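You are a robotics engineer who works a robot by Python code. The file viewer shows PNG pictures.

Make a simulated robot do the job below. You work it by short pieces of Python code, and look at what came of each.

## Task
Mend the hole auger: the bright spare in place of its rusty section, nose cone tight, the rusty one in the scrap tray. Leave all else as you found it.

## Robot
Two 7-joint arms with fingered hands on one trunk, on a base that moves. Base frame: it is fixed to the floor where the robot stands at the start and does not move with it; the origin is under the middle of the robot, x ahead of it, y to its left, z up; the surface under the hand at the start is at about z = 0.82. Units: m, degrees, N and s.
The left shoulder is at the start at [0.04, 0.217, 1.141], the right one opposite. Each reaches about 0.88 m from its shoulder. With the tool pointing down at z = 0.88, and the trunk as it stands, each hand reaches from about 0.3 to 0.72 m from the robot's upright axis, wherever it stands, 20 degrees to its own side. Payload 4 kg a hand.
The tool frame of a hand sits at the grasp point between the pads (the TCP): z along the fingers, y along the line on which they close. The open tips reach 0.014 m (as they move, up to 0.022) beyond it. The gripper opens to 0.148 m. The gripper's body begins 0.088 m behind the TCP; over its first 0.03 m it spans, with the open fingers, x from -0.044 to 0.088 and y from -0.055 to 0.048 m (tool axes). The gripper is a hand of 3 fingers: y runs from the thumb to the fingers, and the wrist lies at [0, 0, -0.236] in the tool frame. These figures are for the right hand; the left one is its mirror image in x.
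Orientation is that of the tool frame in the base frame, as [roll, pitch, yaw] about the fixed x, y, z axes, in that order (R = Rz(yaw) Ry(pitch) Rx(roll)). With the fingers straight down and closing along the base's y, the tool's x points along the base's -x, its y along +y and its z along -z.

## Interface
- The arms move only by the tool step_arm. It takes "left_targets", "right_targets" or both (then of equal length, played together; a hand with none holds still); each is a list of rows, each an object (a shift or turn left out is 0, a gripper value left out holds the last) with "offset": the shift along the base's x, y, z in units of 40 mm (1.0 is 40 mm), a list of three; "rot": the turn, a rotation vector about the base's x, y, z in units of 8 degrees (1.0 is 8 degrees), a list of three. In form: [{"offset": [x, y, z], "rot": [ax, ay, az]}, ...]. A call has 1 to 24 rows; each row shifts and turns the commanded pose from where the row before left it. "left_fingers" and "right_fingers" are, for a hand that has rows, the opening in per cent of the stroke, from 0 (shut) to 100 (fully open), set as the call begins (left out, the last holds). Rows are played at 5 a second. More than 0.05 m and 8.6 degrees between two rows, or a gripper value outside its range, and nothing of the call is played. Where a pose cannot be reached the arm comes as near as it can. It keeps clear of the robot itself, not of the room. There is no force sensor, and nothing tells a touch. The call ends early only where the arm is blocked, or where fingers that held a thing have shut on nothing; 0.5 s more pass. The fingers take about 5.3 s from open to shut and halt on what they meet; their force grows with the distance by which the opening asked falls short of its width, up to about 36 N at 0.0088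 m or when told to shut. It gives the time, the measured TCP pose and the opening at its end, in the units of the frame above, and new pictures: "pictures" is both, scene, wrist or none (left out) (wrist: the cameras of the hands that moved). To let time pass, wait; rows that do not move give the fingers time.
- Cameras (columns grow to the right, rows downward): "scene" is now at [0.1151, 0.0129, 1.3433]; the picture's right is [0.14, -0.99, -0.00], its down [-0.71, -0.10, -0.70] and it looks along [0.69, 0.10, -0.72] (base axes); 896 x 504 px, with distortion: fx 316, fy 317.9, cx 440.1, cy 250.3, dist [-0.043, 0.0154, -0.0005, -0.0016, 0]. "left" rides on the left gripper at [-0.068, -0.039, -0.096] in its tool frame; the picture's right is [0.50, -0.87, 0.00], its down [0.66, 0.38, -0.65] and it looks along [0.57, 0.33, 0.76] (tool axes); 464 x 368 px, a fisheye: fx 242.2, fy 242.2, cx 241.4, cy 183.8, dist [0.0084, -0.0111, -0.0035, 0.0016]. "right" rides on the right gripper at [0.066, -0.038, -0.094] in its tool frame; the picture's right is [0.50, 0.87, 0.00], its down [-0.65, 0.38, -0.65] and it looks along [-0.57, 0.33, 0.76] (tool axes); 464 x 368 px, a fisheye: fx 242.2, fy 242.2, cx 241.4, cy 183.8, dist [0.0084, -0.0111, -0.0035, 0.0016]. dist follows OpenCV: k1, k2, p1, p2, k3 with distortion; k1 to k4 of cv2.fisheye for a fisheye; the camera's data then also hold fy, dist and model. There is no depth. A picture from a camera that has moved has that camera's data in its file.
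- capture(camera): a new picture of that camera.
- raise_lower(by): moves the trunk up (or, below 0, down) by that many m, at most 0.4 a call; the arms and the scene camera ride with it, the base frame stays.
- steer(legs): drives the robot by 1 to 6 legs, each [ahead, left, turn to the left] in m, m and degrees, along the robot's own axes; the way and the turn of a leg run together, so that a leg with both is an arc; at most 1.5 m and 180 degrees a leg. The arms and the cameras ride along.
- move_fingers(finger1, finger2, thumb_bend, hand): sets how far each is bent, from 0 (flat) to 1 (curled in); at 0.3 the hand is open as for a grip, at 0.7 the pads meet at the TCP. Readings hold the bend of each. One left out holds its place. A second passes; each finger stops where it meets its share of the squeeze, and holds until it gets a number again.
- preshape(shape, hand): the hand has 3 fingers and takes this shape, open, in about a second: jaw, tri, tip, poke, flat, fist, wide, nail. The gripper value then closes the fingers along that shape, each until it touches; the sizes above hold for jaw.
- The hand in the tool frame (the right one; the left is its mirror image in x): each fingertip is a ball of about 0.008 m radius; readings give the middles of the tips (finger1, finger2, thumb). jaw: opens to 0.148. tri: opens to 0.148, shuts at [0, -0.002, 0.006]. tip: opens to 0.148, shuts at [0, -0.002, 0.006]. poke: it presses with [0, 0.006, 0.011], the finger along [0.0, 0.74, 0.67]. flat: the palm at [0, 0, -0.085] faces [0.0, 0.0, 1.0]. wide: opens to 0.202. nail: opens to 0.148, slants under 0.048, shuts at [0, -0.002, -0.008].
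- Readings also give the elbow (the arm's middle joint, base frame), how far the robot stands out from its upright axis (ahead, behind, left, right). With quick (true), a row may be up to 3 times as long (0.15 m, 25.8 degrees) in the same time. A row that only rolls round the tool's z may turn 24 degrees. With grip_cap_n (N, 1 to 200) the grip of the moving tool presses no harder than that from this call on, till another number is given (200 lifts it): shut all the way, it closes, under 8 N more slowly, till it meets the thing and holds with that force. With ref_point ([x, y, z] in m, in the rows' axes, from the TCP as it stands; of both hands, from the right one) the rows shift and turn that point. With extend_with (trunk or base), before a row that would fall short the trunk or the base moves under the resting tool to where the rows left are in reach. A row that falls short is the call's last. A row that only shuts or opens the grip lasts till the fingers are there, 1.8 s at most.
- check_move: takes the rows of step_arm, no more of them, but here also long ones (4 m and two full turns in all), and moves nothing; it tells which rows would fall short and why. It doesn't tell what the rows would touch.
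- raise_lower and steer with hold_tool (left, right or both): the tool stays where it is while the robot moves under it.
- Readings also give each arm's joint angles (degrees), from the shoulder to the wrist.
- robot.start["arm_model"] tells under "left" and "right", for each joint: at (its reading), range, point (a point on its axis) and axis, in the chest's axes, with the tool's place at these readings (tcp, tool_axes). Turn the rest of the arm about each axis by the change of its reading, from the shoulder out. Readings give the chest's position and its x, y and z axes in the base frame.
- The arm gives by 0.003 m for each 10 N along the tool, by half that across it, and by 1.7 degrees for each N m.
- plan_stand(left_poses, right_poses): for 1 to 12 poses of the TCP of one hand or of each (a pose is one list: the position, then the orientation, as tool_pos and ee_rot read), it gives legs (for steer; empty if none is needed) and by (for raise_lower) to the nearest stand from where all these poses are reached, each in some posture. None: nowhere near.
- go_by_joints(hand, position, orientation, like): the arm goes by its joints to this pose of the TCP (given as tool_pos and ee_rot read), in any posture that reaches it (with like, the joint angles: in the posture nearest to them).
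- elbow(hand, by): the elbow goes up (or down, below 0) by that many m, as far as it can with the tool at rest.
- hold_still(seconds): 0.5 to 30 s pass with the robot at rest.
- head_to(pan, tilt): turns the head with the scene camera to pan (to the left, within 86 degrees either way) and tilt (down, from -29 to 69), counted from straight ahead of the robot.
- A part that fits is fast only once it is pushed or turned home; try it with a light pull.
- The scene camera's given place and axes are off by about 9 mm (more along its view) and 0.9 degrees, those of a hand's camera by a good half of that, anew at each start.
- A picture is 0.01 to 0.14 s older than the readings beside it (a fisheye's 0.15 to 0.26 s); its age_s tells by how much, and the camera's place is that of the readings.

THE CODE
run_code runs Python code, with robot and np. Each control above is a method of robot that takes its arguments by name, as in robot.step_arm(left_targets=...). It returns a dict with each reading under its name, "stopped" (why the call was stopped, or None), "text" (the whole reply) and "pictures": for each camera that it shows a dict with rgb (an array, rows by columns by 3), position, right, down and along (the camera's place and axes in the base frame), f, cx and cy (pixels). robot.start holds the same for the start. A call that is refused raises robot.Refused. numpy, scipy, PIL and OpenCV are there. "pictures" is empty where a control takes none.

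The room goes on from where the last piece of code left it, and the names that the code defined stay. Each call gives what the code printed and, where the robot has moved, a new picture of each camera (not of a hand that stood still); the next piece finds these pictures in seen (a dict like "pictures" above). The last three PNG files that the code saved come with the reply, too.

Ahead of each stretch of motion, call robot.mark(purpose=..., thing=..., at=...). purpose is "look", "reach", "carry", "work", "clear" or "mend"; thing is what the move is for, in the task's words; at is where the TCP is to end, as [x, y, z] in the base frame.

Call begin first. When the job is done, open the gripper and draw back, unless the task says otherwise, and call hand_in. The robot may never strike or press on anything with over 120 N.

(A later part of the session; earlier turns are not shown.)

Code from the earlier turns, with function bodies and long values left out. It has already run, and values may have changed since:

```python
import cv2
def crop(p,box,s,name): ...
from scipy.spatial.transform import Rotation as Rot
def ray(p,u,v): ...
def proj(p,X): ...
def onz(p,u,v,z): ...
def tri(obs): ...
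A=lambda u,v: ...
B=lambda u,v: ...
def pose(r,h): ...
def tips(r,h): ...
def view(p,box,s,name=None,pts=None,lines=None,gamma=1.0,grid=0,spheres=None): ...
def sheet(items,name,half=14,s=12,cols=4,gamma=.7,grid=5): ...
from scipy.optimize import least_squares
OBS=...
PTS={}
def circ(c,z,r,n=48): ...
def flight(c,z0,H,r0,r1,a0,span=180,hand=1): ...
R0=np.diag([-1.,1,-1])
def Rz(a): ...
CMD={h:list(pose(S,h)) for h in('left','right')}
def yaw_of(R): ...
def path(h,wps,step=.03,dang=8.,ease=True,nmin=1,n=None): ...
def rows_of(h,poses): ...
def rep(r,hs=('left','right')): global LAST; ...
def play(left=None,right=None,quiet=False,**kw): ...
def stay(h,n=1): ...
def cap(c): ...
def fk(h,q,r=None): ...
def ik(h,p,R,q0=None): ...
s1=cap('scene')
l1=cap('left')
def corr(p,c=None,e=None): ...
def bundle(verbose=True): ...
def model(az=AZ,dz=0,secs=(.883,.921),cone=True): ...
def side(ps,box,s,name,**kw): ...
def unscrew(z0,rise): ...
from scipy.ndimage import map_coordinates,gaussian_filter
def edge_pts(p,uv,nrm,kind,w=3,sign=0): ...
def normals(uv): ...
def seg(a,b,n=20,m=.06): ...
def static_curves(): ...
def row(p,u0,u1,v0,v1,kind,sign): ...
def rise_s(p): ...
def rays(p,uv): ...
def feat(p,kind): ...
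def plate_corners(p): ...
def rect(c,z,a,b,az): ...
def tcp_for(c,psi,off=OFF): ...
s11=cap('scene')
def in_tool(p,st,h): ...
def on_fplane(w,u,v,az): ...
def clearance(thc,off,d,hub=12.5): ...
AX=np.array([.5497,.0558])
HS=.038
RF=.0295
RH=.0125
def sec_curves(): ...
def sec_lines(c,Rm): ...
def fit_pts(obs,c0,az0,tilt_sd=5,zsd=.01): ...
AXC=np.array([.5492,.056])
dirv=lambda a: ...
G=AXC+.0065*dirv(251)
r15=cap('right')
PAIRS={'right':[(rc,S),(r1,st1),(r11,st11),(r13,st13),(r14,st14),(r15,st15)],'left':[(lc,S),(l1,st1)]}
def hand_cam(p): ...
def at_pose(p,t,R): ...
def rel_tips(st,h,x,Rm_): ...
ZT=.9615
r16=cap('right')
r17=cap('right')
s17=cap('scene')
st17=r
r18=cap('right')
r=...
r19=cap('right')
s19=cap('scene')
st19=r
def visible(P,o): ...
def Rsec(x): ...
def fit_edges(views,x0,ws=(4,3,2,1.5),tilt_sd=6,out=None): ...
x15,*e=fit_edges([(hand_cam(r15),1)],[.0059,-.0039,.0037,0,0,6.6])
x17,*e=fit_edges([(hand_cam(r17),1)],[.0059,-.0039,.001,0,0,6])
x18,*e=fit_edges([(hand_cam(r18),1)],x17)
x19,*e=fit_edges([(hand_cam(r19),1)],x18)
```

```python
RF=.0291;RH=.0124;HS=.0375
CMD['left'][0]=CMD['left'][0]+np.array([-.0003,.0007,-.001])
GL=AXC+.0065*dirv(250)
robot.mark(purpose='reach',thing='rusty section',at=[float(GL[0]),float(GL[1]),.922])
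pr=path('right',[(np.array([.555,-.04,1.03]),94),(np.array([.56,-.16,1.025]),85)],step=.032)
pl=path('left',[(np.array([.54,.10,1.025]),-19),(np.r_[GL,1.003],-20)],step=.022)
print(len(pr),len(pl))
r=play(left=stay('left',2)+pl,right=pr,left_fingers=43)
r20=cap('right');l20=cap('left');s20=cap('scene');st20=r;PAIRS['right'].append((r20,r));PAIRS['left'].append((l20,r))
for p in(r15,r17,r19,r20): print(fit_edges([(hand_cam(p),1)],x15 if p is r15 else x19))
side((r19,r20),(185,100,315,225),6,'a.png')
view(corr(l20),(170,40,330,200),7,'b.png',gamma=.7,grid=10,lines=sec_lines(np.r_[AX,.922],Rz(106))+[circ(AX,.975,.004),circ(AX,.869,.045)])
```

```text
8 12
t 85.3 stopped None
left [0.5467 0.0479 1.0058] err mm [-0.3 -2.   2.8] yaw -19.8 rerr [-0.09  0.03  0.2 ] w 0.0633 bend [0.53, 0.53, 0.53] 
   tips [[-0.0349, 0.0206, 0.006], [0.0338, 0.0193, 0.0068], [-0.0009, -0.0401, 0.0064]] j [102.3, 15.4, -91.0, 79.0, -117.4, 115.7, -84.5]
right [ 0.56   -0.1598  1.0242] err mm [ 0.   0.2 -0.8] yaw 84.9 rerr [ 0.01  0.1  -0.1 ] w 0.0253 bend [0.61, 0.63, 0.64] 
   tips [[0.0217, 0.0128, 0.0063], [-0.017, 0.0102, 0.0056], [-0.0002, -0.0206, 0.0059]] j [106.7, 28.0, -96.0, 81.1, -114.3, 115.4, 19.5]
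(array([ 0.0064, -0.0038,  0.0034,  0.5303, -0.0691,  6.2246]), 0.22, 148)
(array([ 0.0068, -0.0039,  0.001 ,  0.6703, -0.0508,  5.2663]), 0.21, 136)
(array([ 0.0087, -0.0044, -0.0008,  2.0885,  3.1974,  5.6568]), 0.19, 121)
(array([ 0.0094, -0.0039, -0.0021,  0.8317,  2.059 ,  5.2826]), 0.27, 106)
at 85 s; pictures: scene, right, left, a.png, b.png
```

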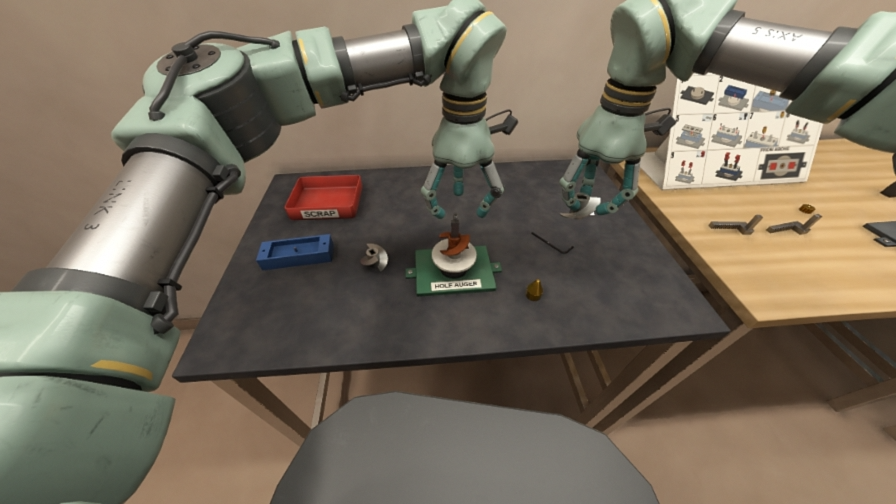

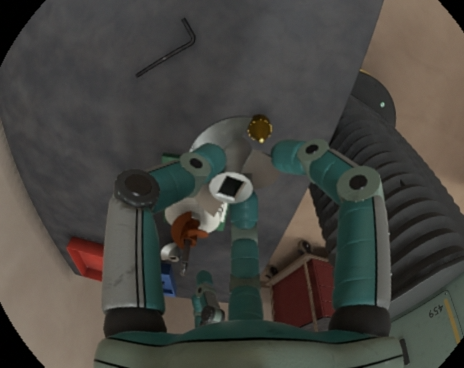

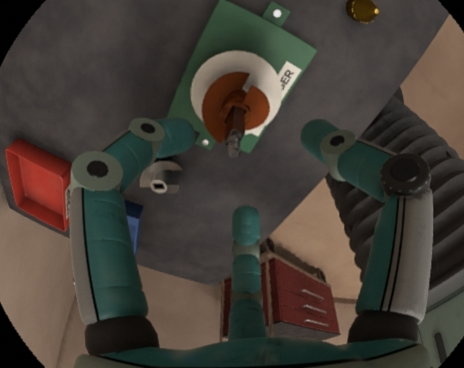

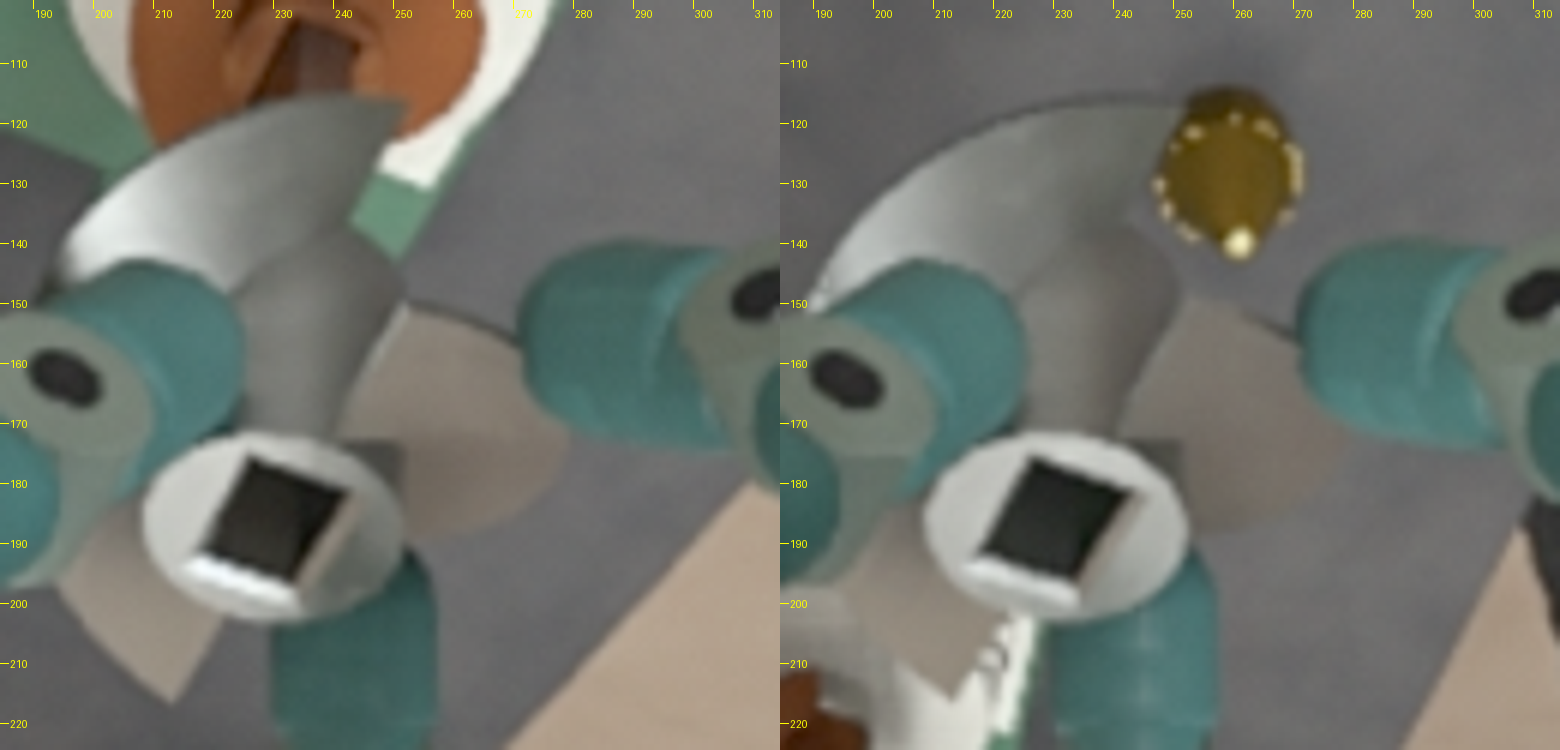

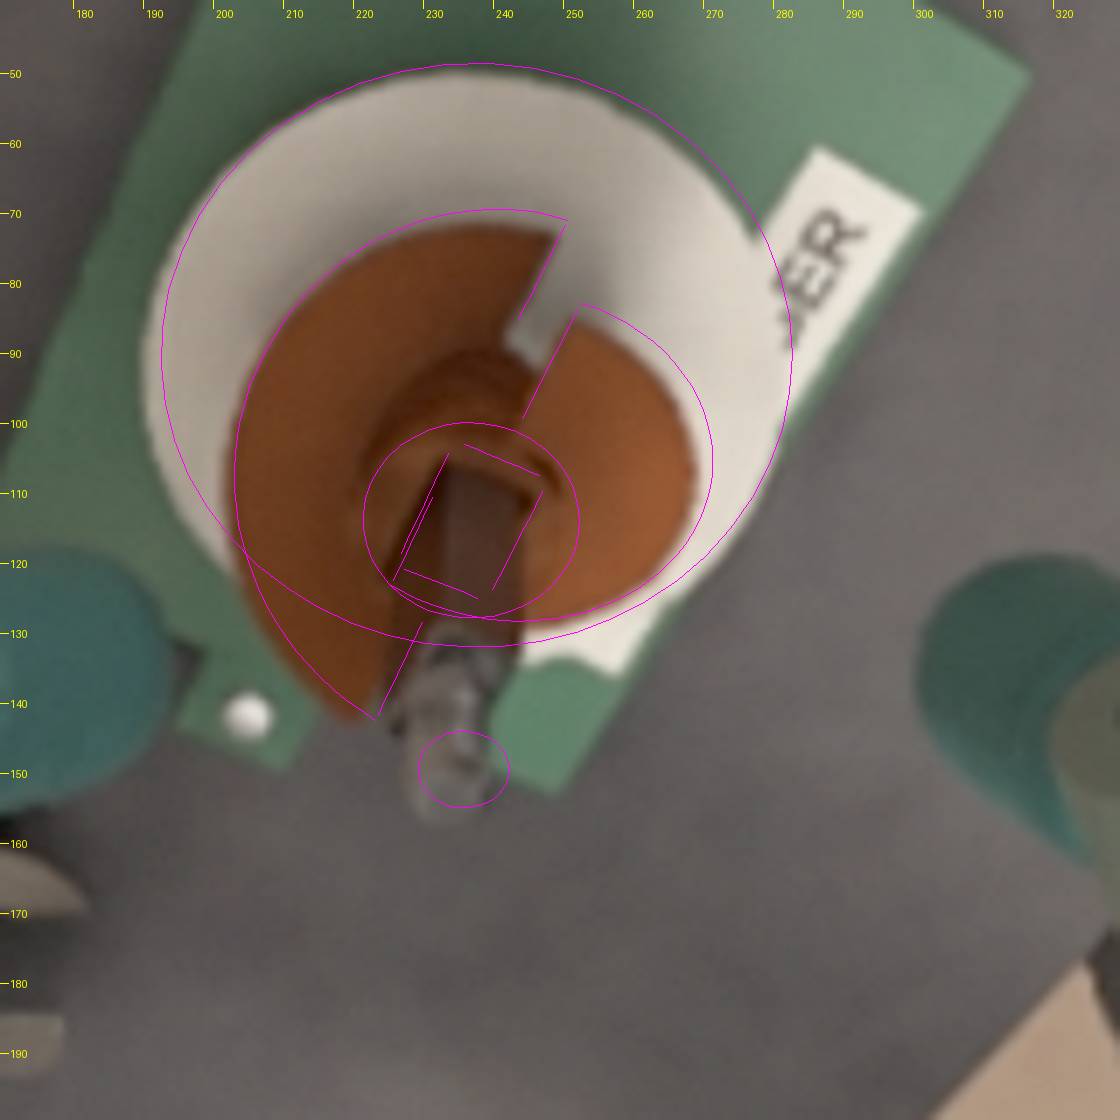

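```python
pc=plate_corners(l20);print(pc)
for n,p,a,b in[('cNR',l20,317,50.2),('cNL',l20,249,153.6),('scrL',l20,205,141.8),('stud',l20,233.3,152),('cone',r20,261,140),('cone',s11,538.4,280.2)]: OBS.setdefault(n,[]).append((p,a,b))
PTS['cone']=tri([(corr(p),a,b) for p,a,b in OBS['cone']])[0]
sheet([(p,*proj(corr(p),PTS[k])[0]) for p,k in[(l20,'spare'),(l20,'scrR'),(l20,'cone'),(r19,'cone'),(r15,'cone'),(r20,'stud'),(s20,'stud'),(r19,'scrR')]],'a.png',half=10,s=16)
view(corr(r20),(150,200,240,330),9,'b.png',gamma=.7,grid=10,lines=[circ(AX,.975,.004),circ(AX,.869,.045)],spheres=[(c,.008) for c in tips(st20,'left')])
```

```text
{'cNR': array([317.0939,  50.2584]), 'cFR': array([220.238 ,  -2.1088])}
at 85 s; pictures: a.png, b.png
```

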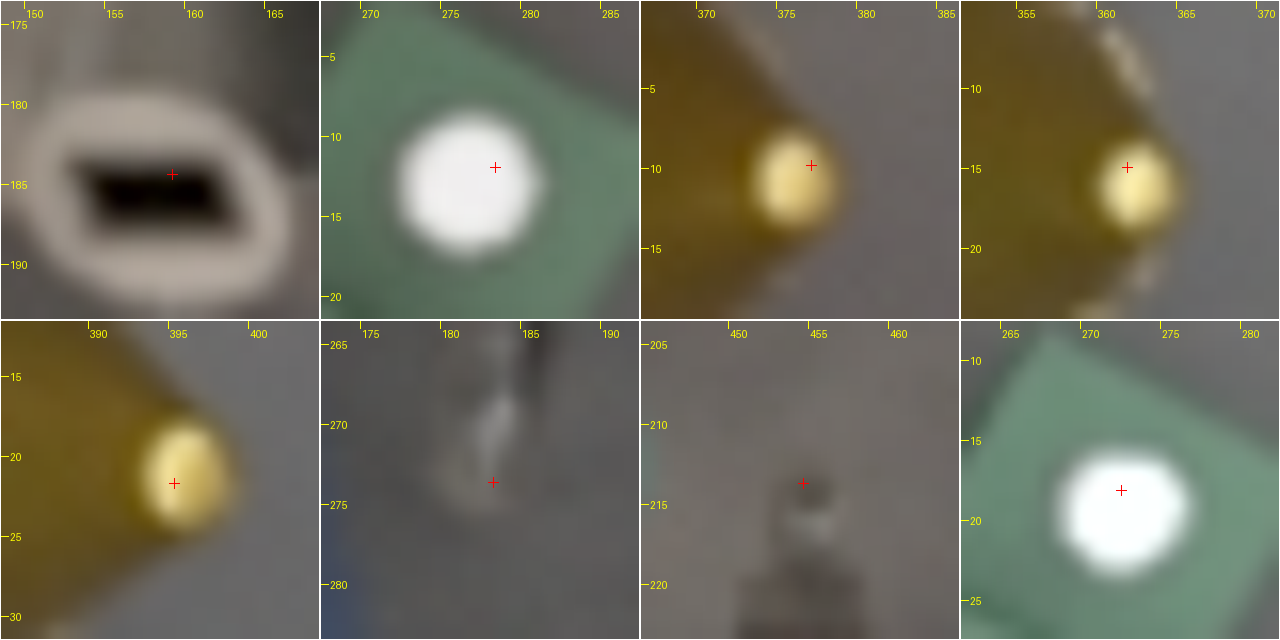

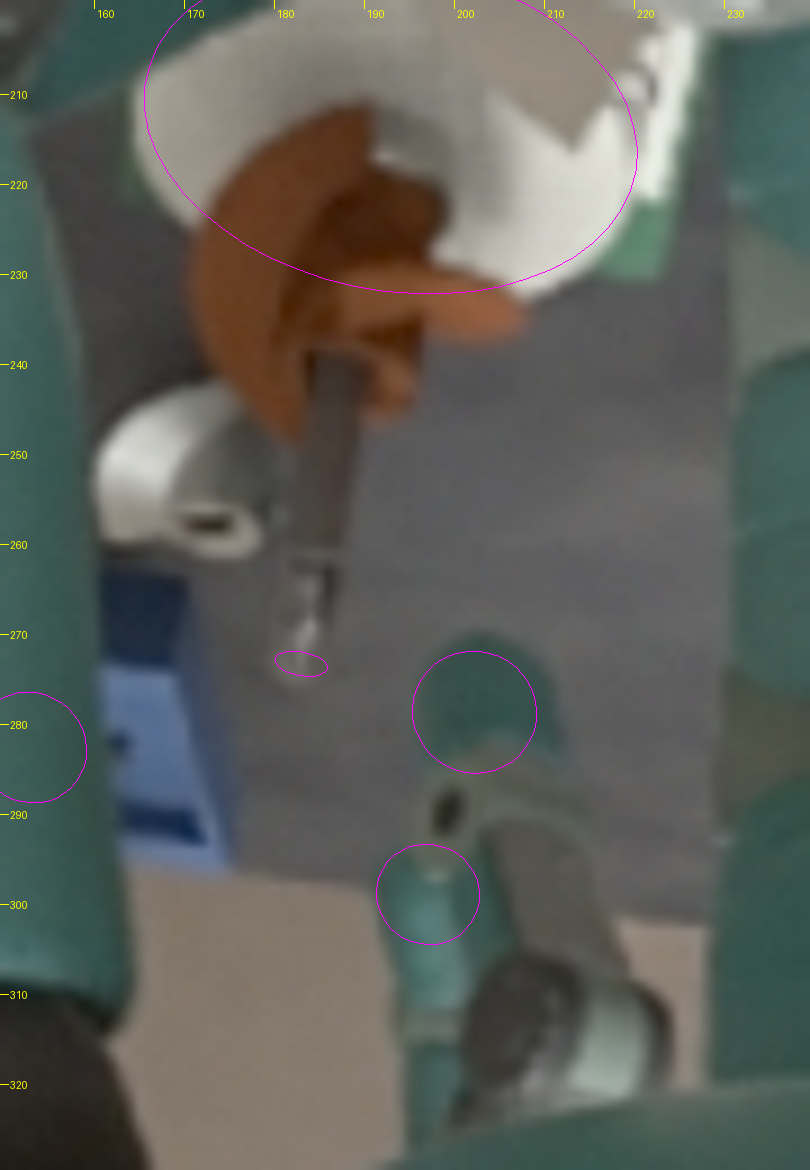

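```python
for n,p,a,b in[('cFR',l20,220.2,-2.1),('spare',l20,158.3,185.9),('scrR',l20,276.8,13),('cone',l20,376.3,10.7),('cone',r19,362.6,16.1),('cone',r15,396.1,21.2),('stud',r20,182.6,274),('stud',s20,455,214),('scrR',r19,272.7,19.4),('spare',r20,172.7,257.7),('b1',r20,162.8,282),('cNL',r20,222.6,230.8)]: OBS[n].append((p,a,b))
bundle()
xr,*e=fit_edges([(corr(l20),1)],[.549,.056,.922,0,0,106],tilt_sd=.1,ws=(3,2,1.5));print(xr,e)
xh,*e=fit_edges([(hand_cam(l20),1)],np.r_[Rz(20)@(xr[:3]-pose(st20,'left')[0]),0,0,126],tilt_sd=.1,ws=(3,2,1.5));print(xh,e,Rz(-20)@xh[:3])
```

```text
cost 99.61745890285405 {'scene': array([-0.0048,  0.0056,  0.004 , -0.0088, -0.0084,  0.0007]), 'right': array([-0.0009, -0.0023, -0.0143,  0.0011, -0.0036,  0.0092]), 'left': array([-0.0041,  0.0014,  0.0011,  0.0036,  0.0087, -0.0033])} 0.0009587434572036513 [0.0013 0.0016 0.0014 0.0026 0.0023 0.0021 0.0005 0.001  0.0012 0.0016
 0.0016 0.0016 0.0007 0.0011 0.0012 0.0023 0.0027 0.0019 0.0014]
tip [0.5498 0.0558 1.0054] [0.0004 0.0003 0.0016]
scrL [0.5288 0.1455 0.8247] [0.0005 0.0005 0.0017]
scrR [ 0.5698 -0.0341  0.8247] [0.0004 0.0004 0.0017]
cNL [0.474 0.12  0.829] [0.0003 0.0004 0.0016]
cNR [ 0.5095 -0.0351  0.8289] [0.0003 0.0003 0.0016]
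cFR [ 0.6254 -0.0083  0.829 ] [0.0004 0.0003 0.0016]
spare [0.5479 0.229  0.8543] [0.0005 0.0006 0.0017]
b1 [0.563  0.3444 0.85  ] [0.0008 0.001  0.0021]
b2 [0.5235 0.4672 0.85  ] [0.0011 0.0017 0.0021]
tNL [0.2541 0.5011 0.8141] [0.0011 0.002  0.0025]
key [ 0.6929 -0.1161  0.8189] [0.0012 0.0008 0.0021]
b3 [0.5933 0.3437 0.8499] [0.0009 0.0011 0.0021]
b4 [0.5479 0.4859 0.85  ] [0.0012 0.0018 0.0021]
cFL [0.5899 0.1468 0.8289] [0.0004 0.0004 0.0016]
sf1 [0.569  0.2488 0.8567] [0.0006 0.0007 0.0018]
sf2 [0.5259 0.2087 0.8567] [0.0005 0.0006 0.0018]
sb [0.5256 0.2093 0.8205] [0.0005 0.0006 0.0019]
f1 [0.5564 0.027  0.9607] [0.0011 0.0006 0.0022]
f2 [0.5415 0.0834 0.927 ] [0.0009 0.0004 0.0023]
f3 [0.5426 0.0841 0.8855] [0.0009 0.0005 0.0024]
stud [0.5493 0.0566 0.975 ] [0.0004 0.0006 0.0017]
cone [ 0.5105 -0.1104  0.8638] [0.0005 0.0004 0.0017]
[('K', 'right', array([-0.2,  1. ])), ('K', 'right', array([ 1.1, -0.9])), ('b1', 'right', 11, array([-3.6, -6.5]))]
[  0.5494   0.0564   0.9212  -0.0012   0.0272 104.2912] [0.15, 143]
[ -0.0009   0.0088  -0.0836  -0.0068   0.0208 124.3361] [0.15, 143] [ 0.0021  0.0086 -0.0836]
at 85 s; pictures: none, as the robot has not moved
```

```python
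OBS['b1']=[o for o in OBS['b1'] if o[0] is not r20];bundle(False)
CMD['left'][0]=CMD['left'][0]+np.array([-.0002,-.0018,.0024])
GL=AXC+[.0002,.0002]+.007*dirv(247.3);ZL=.9215
robot.mark(purpose='reach',thing='rusty section',at=[float(GL[0]),float(GL[1]),ZL])
r=play(left=path('left',[(np.r_[GL,ZL],-22.7)],step=.016))
l21=cap('left');st21=r;PAIRS['left'].append((l21,r))
w=hand_cam(l21)
x21,*e=fit_edges([(w,1)],[0,.007,.001,0,0,127],tilt_sd=.2);print(x21,e);rel_tips(r,'left',x21,Rsec(x21))
view(w,(160,80,340,235),7,'a.png',gamma=.7,grid=10,lines=sec_lines(x21[:3],Rsec(x21)),spheres=[(c,.008) for c in np.array(r['left_fingertips'])@R0.T])
```

```text
t 87.3 stopped None
left [0.5454 0.0518 0.9214] err mm [-1.3  2.1 -0.1] yaw -22.5 rerr [0.04 0.09 0.2 ] w 0.0633 bend [0.53, 0.53, 0.53] 
   tips [[-0.0349, 0.0206, 0.006], [0.0338, 0.0193, 0.0068], [-0.0009, -0.0401, 0.0064]] j [94.0, 16.5, -92.9, 82.2, -120.5, 107.7, -81.3]
[ -0.0001   0.0062  -0.0005  -0.4588   0.0041 126.9117] [0.21, 121]
  r 37.8 theta 104 depth 5.4 flight depth 22.1
  r 36.2 theta 148 depth 6.2 flight depth 31.3
  r 46.3 theta 36 depth 6.3 flight depth 7.5
at 87 s; pictures: scene, left, a.png
```

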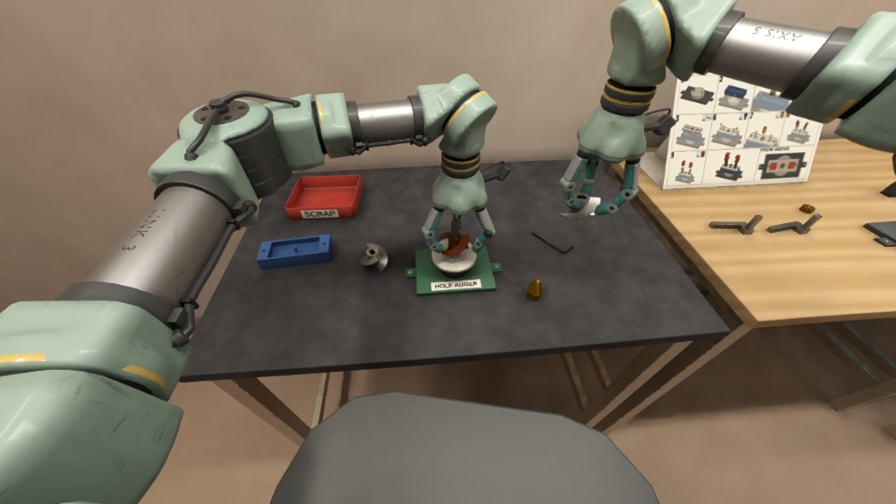

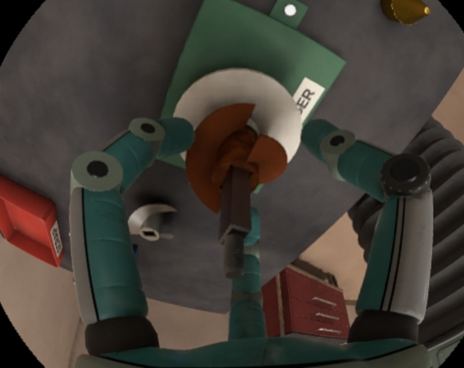

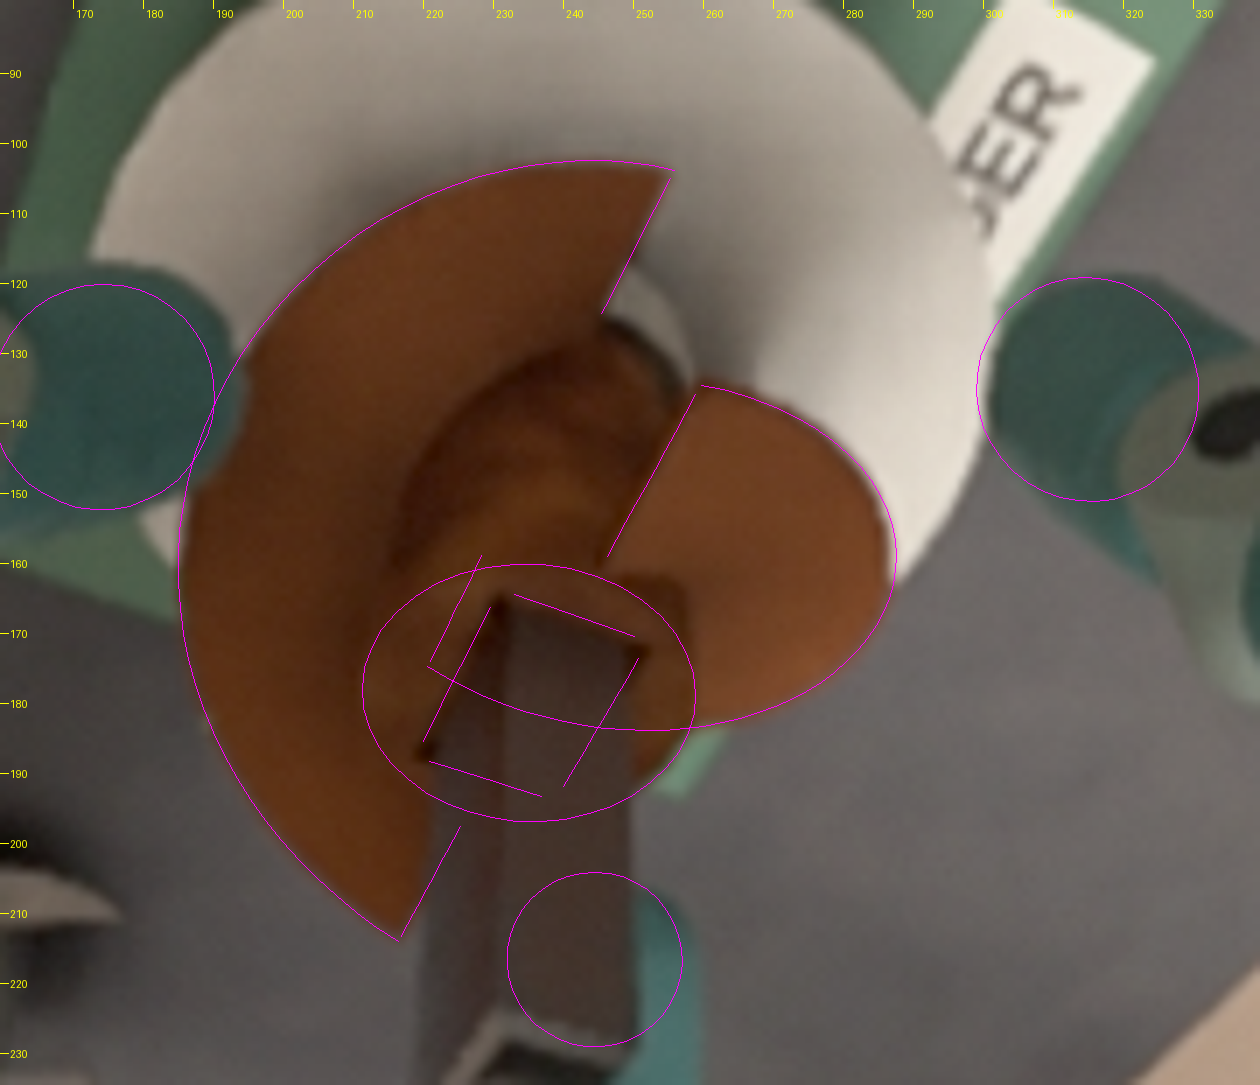

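```python
r=robot.move_fingers(finger1=.645,finger2=.645,thumb_bend=.607,hand='left');rep(r,['left'])
l22=cap('left');st22=r;PAIRS['left'].append((l22,r))
x22,*e=fit_edges([(hand_cam(l22),1)],x21);print(x22,e);rel_tips(r,'left',x22,Rsec(x22))
T=np.array(r['left_fingertips']);rad=np.hypot(T[:,0],T[:,1]);print(rad)
if (np.abs(rad-[.0205,.0205,.028])<.003).all() and (np.abs(T[:,2]-.0058)<.002).all():
    robot.mark(purpose='carry',thing='rusty section',at=[float(GL[0]),float(GL[1]),1.03])
    r=play(left=path('left',[(np.r_[GL,1.028],-22.7)],step=.009))
l23=cap('left');s23=cap('scene');r23=cap('right');st23=r;PAIRS['left'].append((l23,r))
x23,*e=fit_edges([(hand_cam(l23),1)],x22);print(x23,e);rel_tips(r,'left',x23,Rsec(x23))
side((l22,l23),(180,90,320,225),5.5,'a.png')
side((s20,s23),(420,165,500,270),9,'b.png')
```

```text
t 88.6 stopped None
left [0.5469 0.0499 0.9215] err mm [0.2 0.2 0. ] yaw -22.5 rerr [0.04 0.09 0.2 ] w 0.0262 bend [0.63, 0.63, 0.6] 
   tips [[-0.0182, 0.0099, 0.0065], [0.0176, 0.0103, 0.0065], [0.0006, -0.0273, 0.0059]] j [94.0, 16.5, -92.9, 82.2, -120.5, 107.6, -81.3]
[ -0.0008   0.0072   0.0008  -0.3045   0.054  127.0171] [0.2, 119]
  r 19.2 theta 119 depth 7.2 flight depth 25.1
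  r 17.1 theta 138 depth 7.3 flight depth 29.1
  r 34.4 theta 37 depth 6.9 flight depth 7.7
[0.0207 0.0204 0.0273]
t 91.6 stopped None
left [0.5453 0.0502 1.0267] err mm [-1.4  0.5 -1.3] yaw -22.5 rerr [0.04 0.09 0.2 ] w 0.0261 bend [0.63, 0.63, 0.6] 
   tips [[-0.0175, 0.0115, 0.0071], [0.0182, 0.0092, 0.007], [0.0006, -0.0273, 0.0059]] j [105.2, 15.2, -91.7, 77.7, -115.6, 117.2, -88.9]
[ -0.0019   0.0075   0.001   -1.6179  -1.9238 129.2675] [0.14, 115]
  r 19.6 theta 117 depth 8.6 flight depth 24.7
  r 16.6 theta 136 depth 7.3 flight depth 28.7
  r 34.6 theta 37 depth 7.9 flight depth 7.9
at 92 s; pictures: scene, left, a.png, b.png
```

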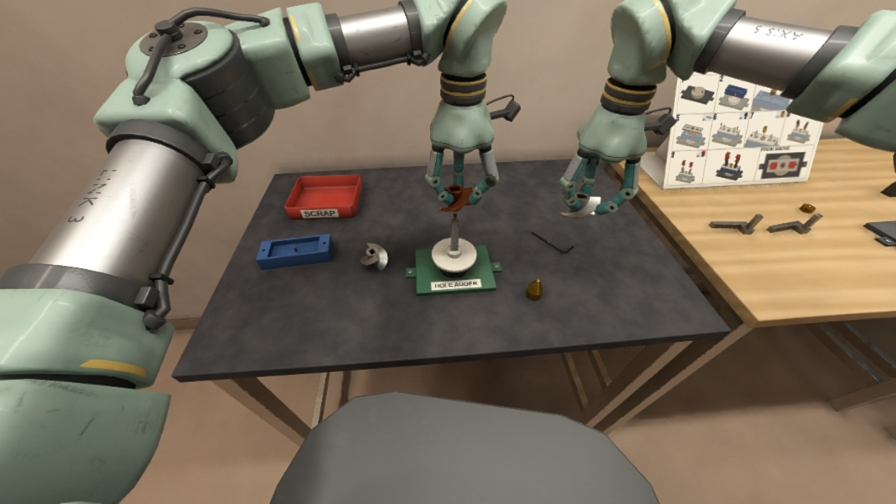

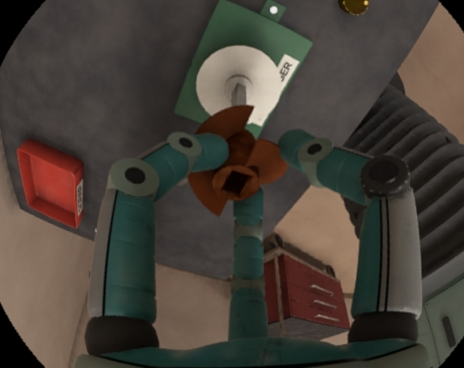

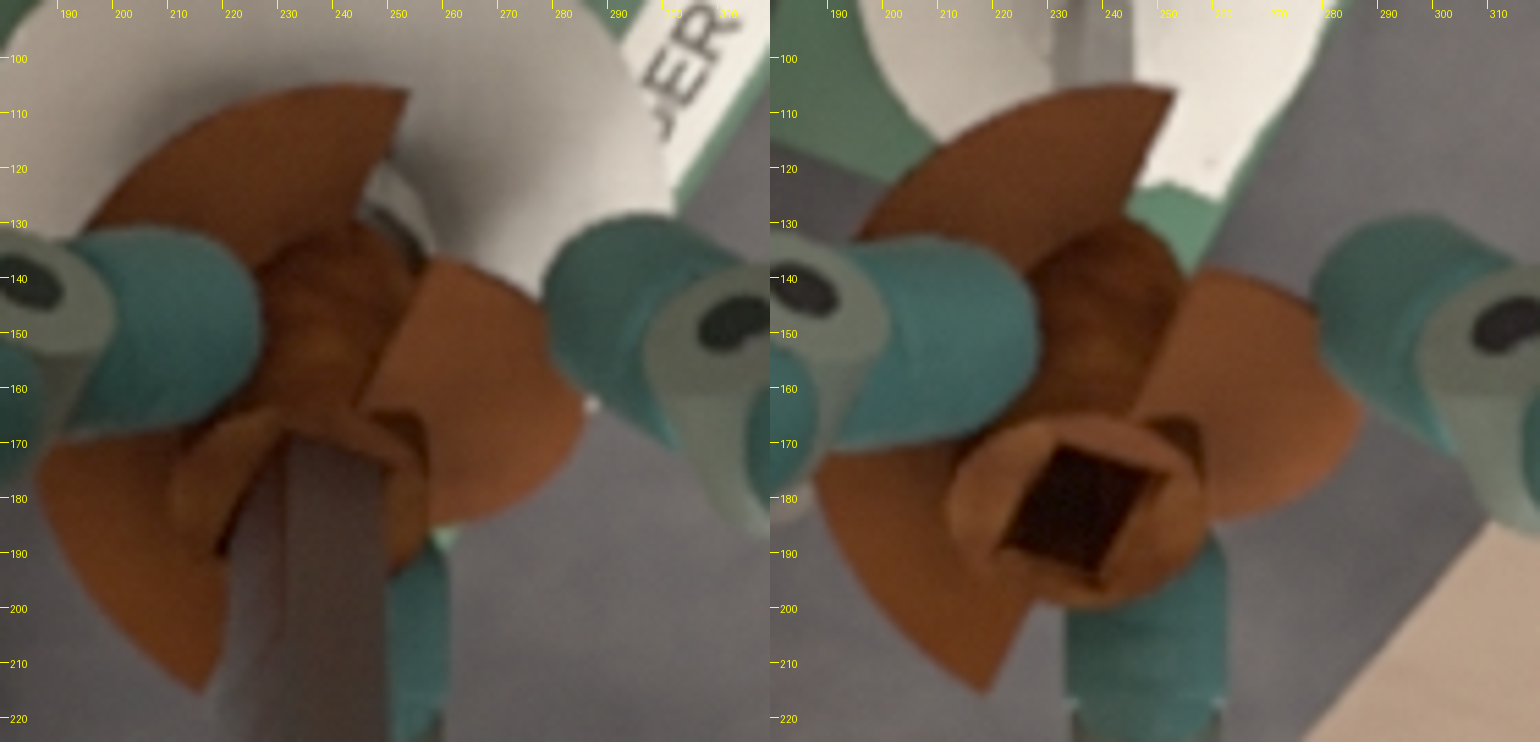

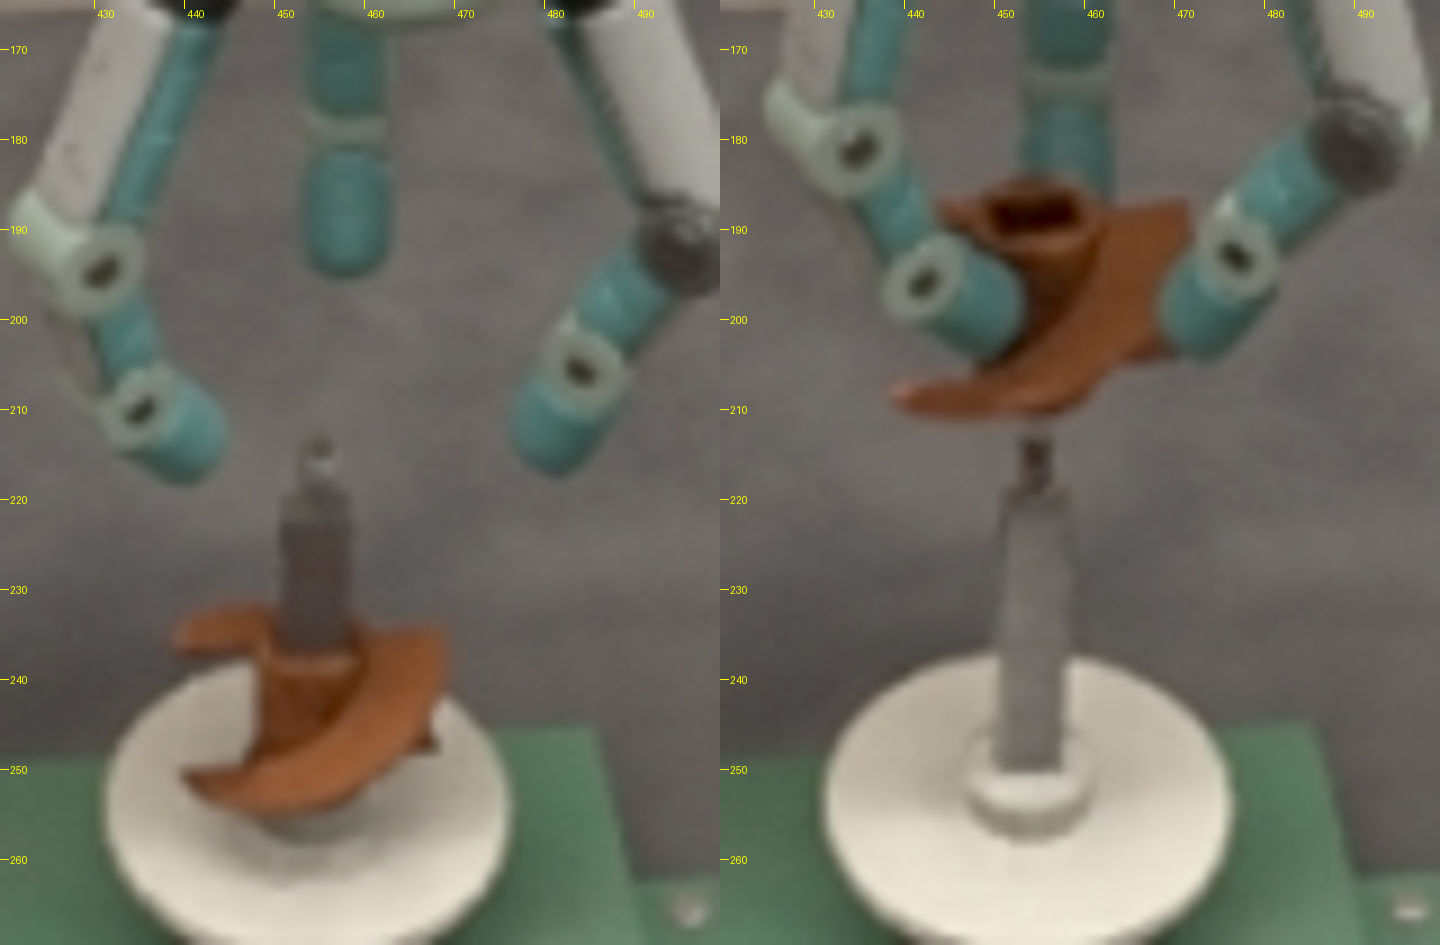

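```python
side((l23,l20),(0,130,100,245),7.5,'a.png')
view(corr(s23),(275,165,375,230),12,'b.png',gamma=.7,grid=10)
for z in(.855,): print([onz(corr(s23),a,b,z) for a,b in[(284,206.5),(354.5,205.5),(361.5,175),(298,177)]])
def tilt(az,deg): return np.radians(deg)*np.array([np.sin(np.radians(az)),-np.cos(np.radians(az)),0])
for P_ in[(.73,.40),(.745,.41)]:
  for tl in(0,15,20,25,30):
    rows=rows_of('left',path('left',[(np.r_[P_,.96],-23,tilt(15,tl)),(np.r_[P_,.865],-23,tilt(15,tl))],step=.04))
    print(P_,tl,robot.check_move(left_targets=rows)['text'][:420])
```

```text
[array([0.6632, 0.4893, 0.855 ]), array([0.69  , 0.3164, 0.855 ]), array([0.8212, 0.3418, 0.855 ]), array([0.7897, 0.5136, 0.855 ])]
(0.73, 0.4) 0 left hand would fall short: row 9, 10, 11 (row 9: the arm is stretched; short by 0.029 m and 0.0 degrees; no clear posture reaches the last pose from here; it does with the base 0.2 m ahead and 0.0 to the left; it does with the tool turned by [11.0, -28.0, 0.0] degrees about the base axes; with extend_with the robot looks for a place from which the rows are in reach)
left fingertips at the last pose, as now bent (bas
(0.73, 0.4) 15 left hand would fall short: row 12 (row 12: the arm is stretched; short by 0.024 m and 0.0 degrees; no clear posture reaches the last pose from here; it does with the base 0.1 m ahead and 0.0 to the left; it does with the tool turned by [6.0, -14.0, 1.0] degrees about the base axes; with extend_with the robot looks for a place from which the rows are in reach)
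left fingertips at the last pose, as now bent (base frame
(0.73, 0.4) 20 every row is in reach
left fingertips at the last pose, as now bent (base frame): [[0.75, 0.405, 0.865], [0.719, 0.417, 0.856], [0.722, 0.377, 0.854]]
(0.73, 0.4) 25 every row is in reach
left fingertips at the last pose, as now bent (base frame): [[0.75, 0.405, 0.867], [0.72, 0.417, 0.855], [0.723, 0.377, 0.853]]
(0.73, 0.4) 30 every row is in reach
left fingertips at the last pose, as now bent (base frame): [[0.75, 0.405, 0.869], [0.721, 0.417, 0.855], [0.724, 0.377, 0.852]]
(0.745, 0.41) 0 left hand would fall short: row 8, 9, 10, 11, 12 (row 8: the arm is stretched; short by 0.01 m and 0.0 degrees; no clear posture reaches the last pose from here; it does with the base 0.2 m ahead and 0.0 to the left; with extend_with the robot looks for a place from which the rows are in reach)
left fingertips at the last pose, as now bent (base frame): [[0.764, 0.414, 0.858], [0.731, 0.426, 0.858], [0.734, 0.386, 0.
(0.745, 0.41) 15 left hand would fall short: row 11, 12 (row 11: the arm is stretched; short by 0.034 m and 1.0 degrees; no clear posture reaches the last pose from here; it does with the base 0.1 m ahead and 0.0 to the left; it does with the tool turned by [11.0, -28.0, 1.0] degrees about the base axes; with extend_with the robot looks for a place from which the rows are in reach)
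left fingertips at the last pose, as now bent (base 
(0.745, 0.41) 20 left hand would fall short: row 12 (row 12: the arm is stretched; short by 0.009 m and 0.0 degrees; no clear posture reaches the last pose from here; it does with the base 0.1 m ahead and 0.0 to the left; it does with the tool turned by [6.0, -14.0, 1.0] degrees about the base axes; with extend_with the robot looks for a place from which the rows are in reach)
left fingertips at the last pose, as now bent (base frame
(0.745, 0.41) 25 every row is in reach
left fingertips at the last pose, as now bent (base frame): [[0.765, 0.415, 0.867], [0.735, 0.427, 0.855], [0.738, 0.387, 0.852]]
(0.745, 0.41) 30 every row is in reach
left fingertips at the last pose, as now bent (base frame): [[0.765, 0.415, 0.869], [0.736, 0.427, 0.854], [0.739, 0.387, 0.851]]
at 92 s; pictures: scene, a.png, b.png
```

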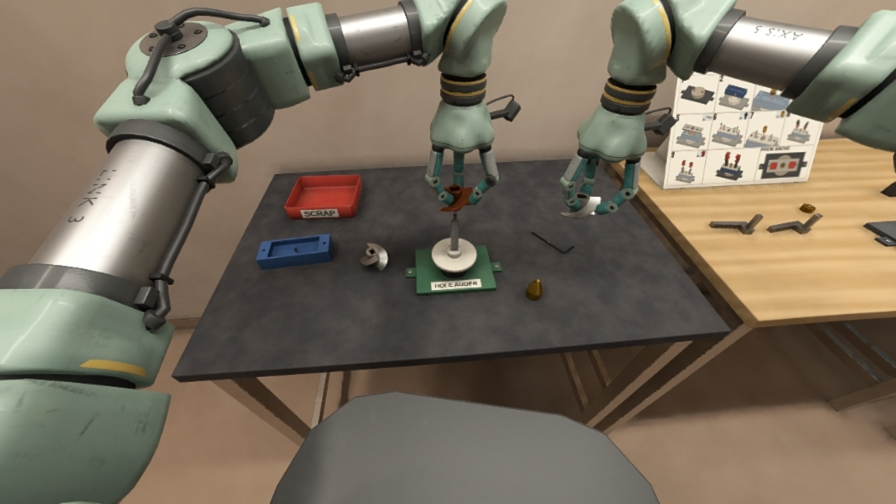

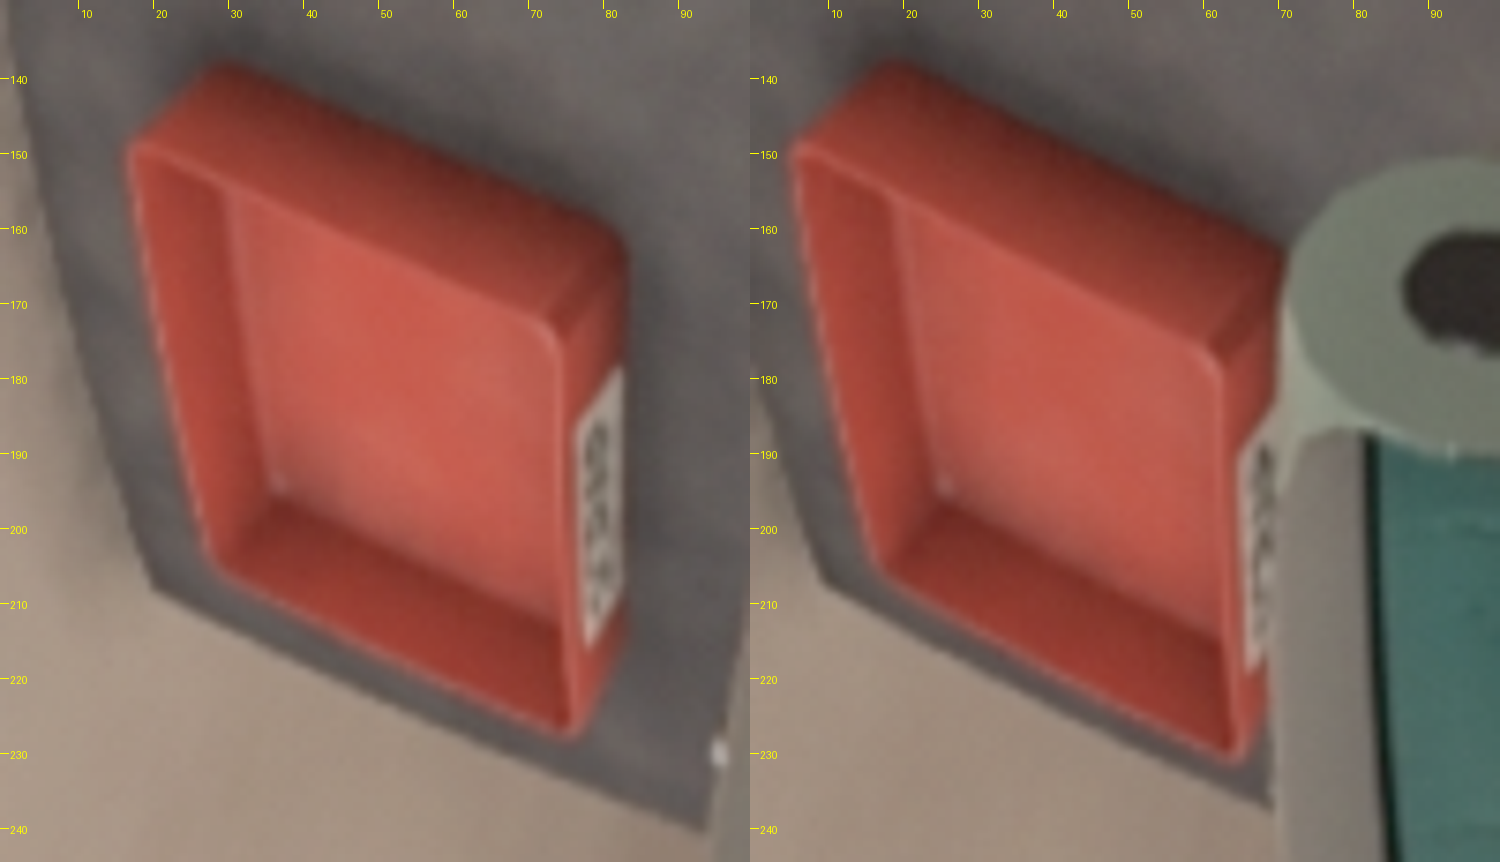

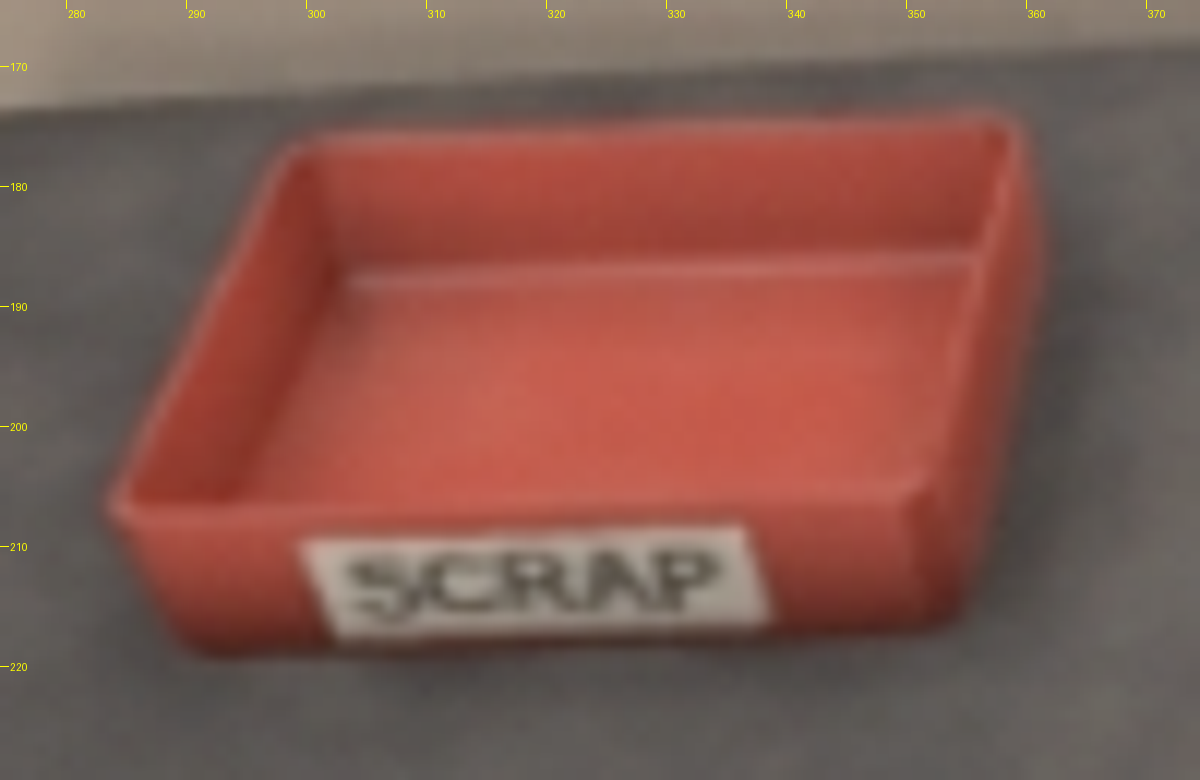

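```python
TR_=[tri([(corr(s23),*a),(corr(l23),*b)]+([(corr(l1),*c)] if c else [])) for a,b,c in[((351.5,205),(74.3,172.5),(100.5,12)),((283.8,207.3),(76.5,228),(67.5,112)),((298.5,176),(27.8,205.5),(14.5,82.5)),((359.5,174.3),(16.5,148.3),None)]]
print(TR_);TRC=np.array([t[0] for t in TR_]);print(TRC.mean(0))
rim=np.vstack([seg(TRC[i],TRC[(i+1)%4],60,0) for i in range(4)])
SP=np.vstack(sec_curves()+[circ([0,0],-HS,RH)])@Rsec(x23).T+x23[:3]
def finger_pts(rs):
    P=[]
    for az,r_ in zip((30,150,270),rs):
        e=np.r_[dirv(az),0];k=[e*r_+[0,0,-.006],e*(r_+.016)+[0,0,.005],e*(.046+.45*r_)+[0,0,.029],e*.038+[0,0,.088]]
        P+=[seg(k[i],k[i+1],10,0) for i in range(3)]
    return np.vstack(P)
for P_ in[(.73,.40),(.737,.405)]:
  for yw in(-23,-35,-45):
    M=Rot.from_rotvec(tilt(15,23)).as_matrix()@Rz(yw);W=SP@M.T;z=.8225-W[:,2].min()+.001;t=np.r_[P_,z]
    F=finger_pts([.04]*3)@M.T+t
    print(P_,yw,z,'finger-rim',np.linalg.norm(F[:,None]-rim[None],axis=2).min()-.011,'sec-wall',np.linalg.norm((W+t)[:,None,:2]-rim[None,:,:2],axis=2).min(),'low',W[W[:,2].argmin()],'com',M@(x23[:3]-[0,0,.019]))
```

```text
[(array([0.6881, 0.3226, 0.8572]), [0.000362695383924342, 0.0015521910627778327, 0.0015065824753224119]), (array([0.6576, 0.4859, 0.8583]), [0.0007613622018825121, 0.0014411922547788948, 0.0019712084295876353]), (array([0.7911, 0.5115, 0.8585]), [0.0008768044010637049, 0.0005673149058303882, 0.001087155753936612]), (array([0.8184, 0.3461, 0.8599]), [0.0011583175345162085, 0.0011583175345163273])]
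[0.7388 0.4165 0.8585]
(0.73, 0.4) -23 0.8607383817963832 finger-rim 0.006989600958341818 sec-wall 0.038155653305490075 low [ 0.0042  0.0082 -0.0372] com [ 0.0077  0.0094 -0.0154]
(0.73, 0.4) -35 0.8602149116669696 finger-rim -0.002929992273411352 sec-wall 0.03829569832077623 low [ 0.0054  0.007  -0.0367] com [ 0.0092  0.009  -0.0149]
(0.73, 0.4) -45 0.8598440580242463 finger-rim -0.009668708169992707 sec-wall 0.03830194032600335 low [ 0.0062  0.0069 -0.0363] com [ 0.0103  0.0084 -0.0145]
(0.737, 0.405) -23 0.8607383817963832 finger-rim 0.011015283615546382 sec-wall 0.033842169277833886 low [ 0.0042  0.0082 -0.0372] com [ 0.0077  0.0094 -0.0154]
(0.737, 0.405) -35 0.8602149116669696 finger-rim 0.0032680384512736114 sec-wall 0.033537671836897515 low [ 0.0054  0.007  -0.0367] com [ 0.0092  0.009  -0.0149]
(0.737, 0.405) -45 0.8598440580242463 finger-rim -0.0035657151393657174 sec-wall 0.03336805583227096 low [ 0.0062  0.0069 -0.0363] com [ 0.0103  0.0084 -0.0145]
at 92 s; pictures: none, as the robot has not moved
```

```python
TP=np.array([.735,.403]);tl=tilt(15,23)
robot.mark(purpose='carry',thing='rusty section',at=[.735,.403,.860])
ps=path('left',[(np.array([.585,.125,1.03]),-22,tl*.2),(np.r_[TP,.965],-20,tl),(np.r_[TP,.870],-20,tl)],step=.03)
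ps+=[(np.r_[TP,z],ps[-1][1],-20) for z in(.864,.8605)]
print(len(ps));c=robot.check_move(left_targets=rows_of('left',ps))['text'];print(c[:200])
if c.startswith('every'): r=play(left=ps)
l24=cap('left');s24=cap('scene')
view(corr(s24),(265,145,385,235),10,'b.png',gamma=.7,grid=10)
side((l23,l24),(180,80,320,225),5.5,'a.png')
```

```text
20
every row is in reach
left fingertips at the last pose, as now bent (base frame): [[0.755, 0.409, 0.862], [0.724, 0.419, 0.85], [0.729, 0.379, 0.849]]
t 96.2 stopped None
left [0.7364 0.4047 0.8615] err mm [1.4 1.7 1. ] yaw -22.3 rerr [-0.07 -0.22 -0.04] w 0.0272 bend [0.62, 0.63, 0.59] 
   tips [[-0.0203, 0.0097, 0.0067], [0.0181, 0.0099, 0.0059], [0.0001, -0.0276, 0.0049]] j [84.9, 32.5, -91.5, 39.9, -119.8, 73.5, -120.0]
at 96 s; pictures: scene, left, b.png, a.png
```

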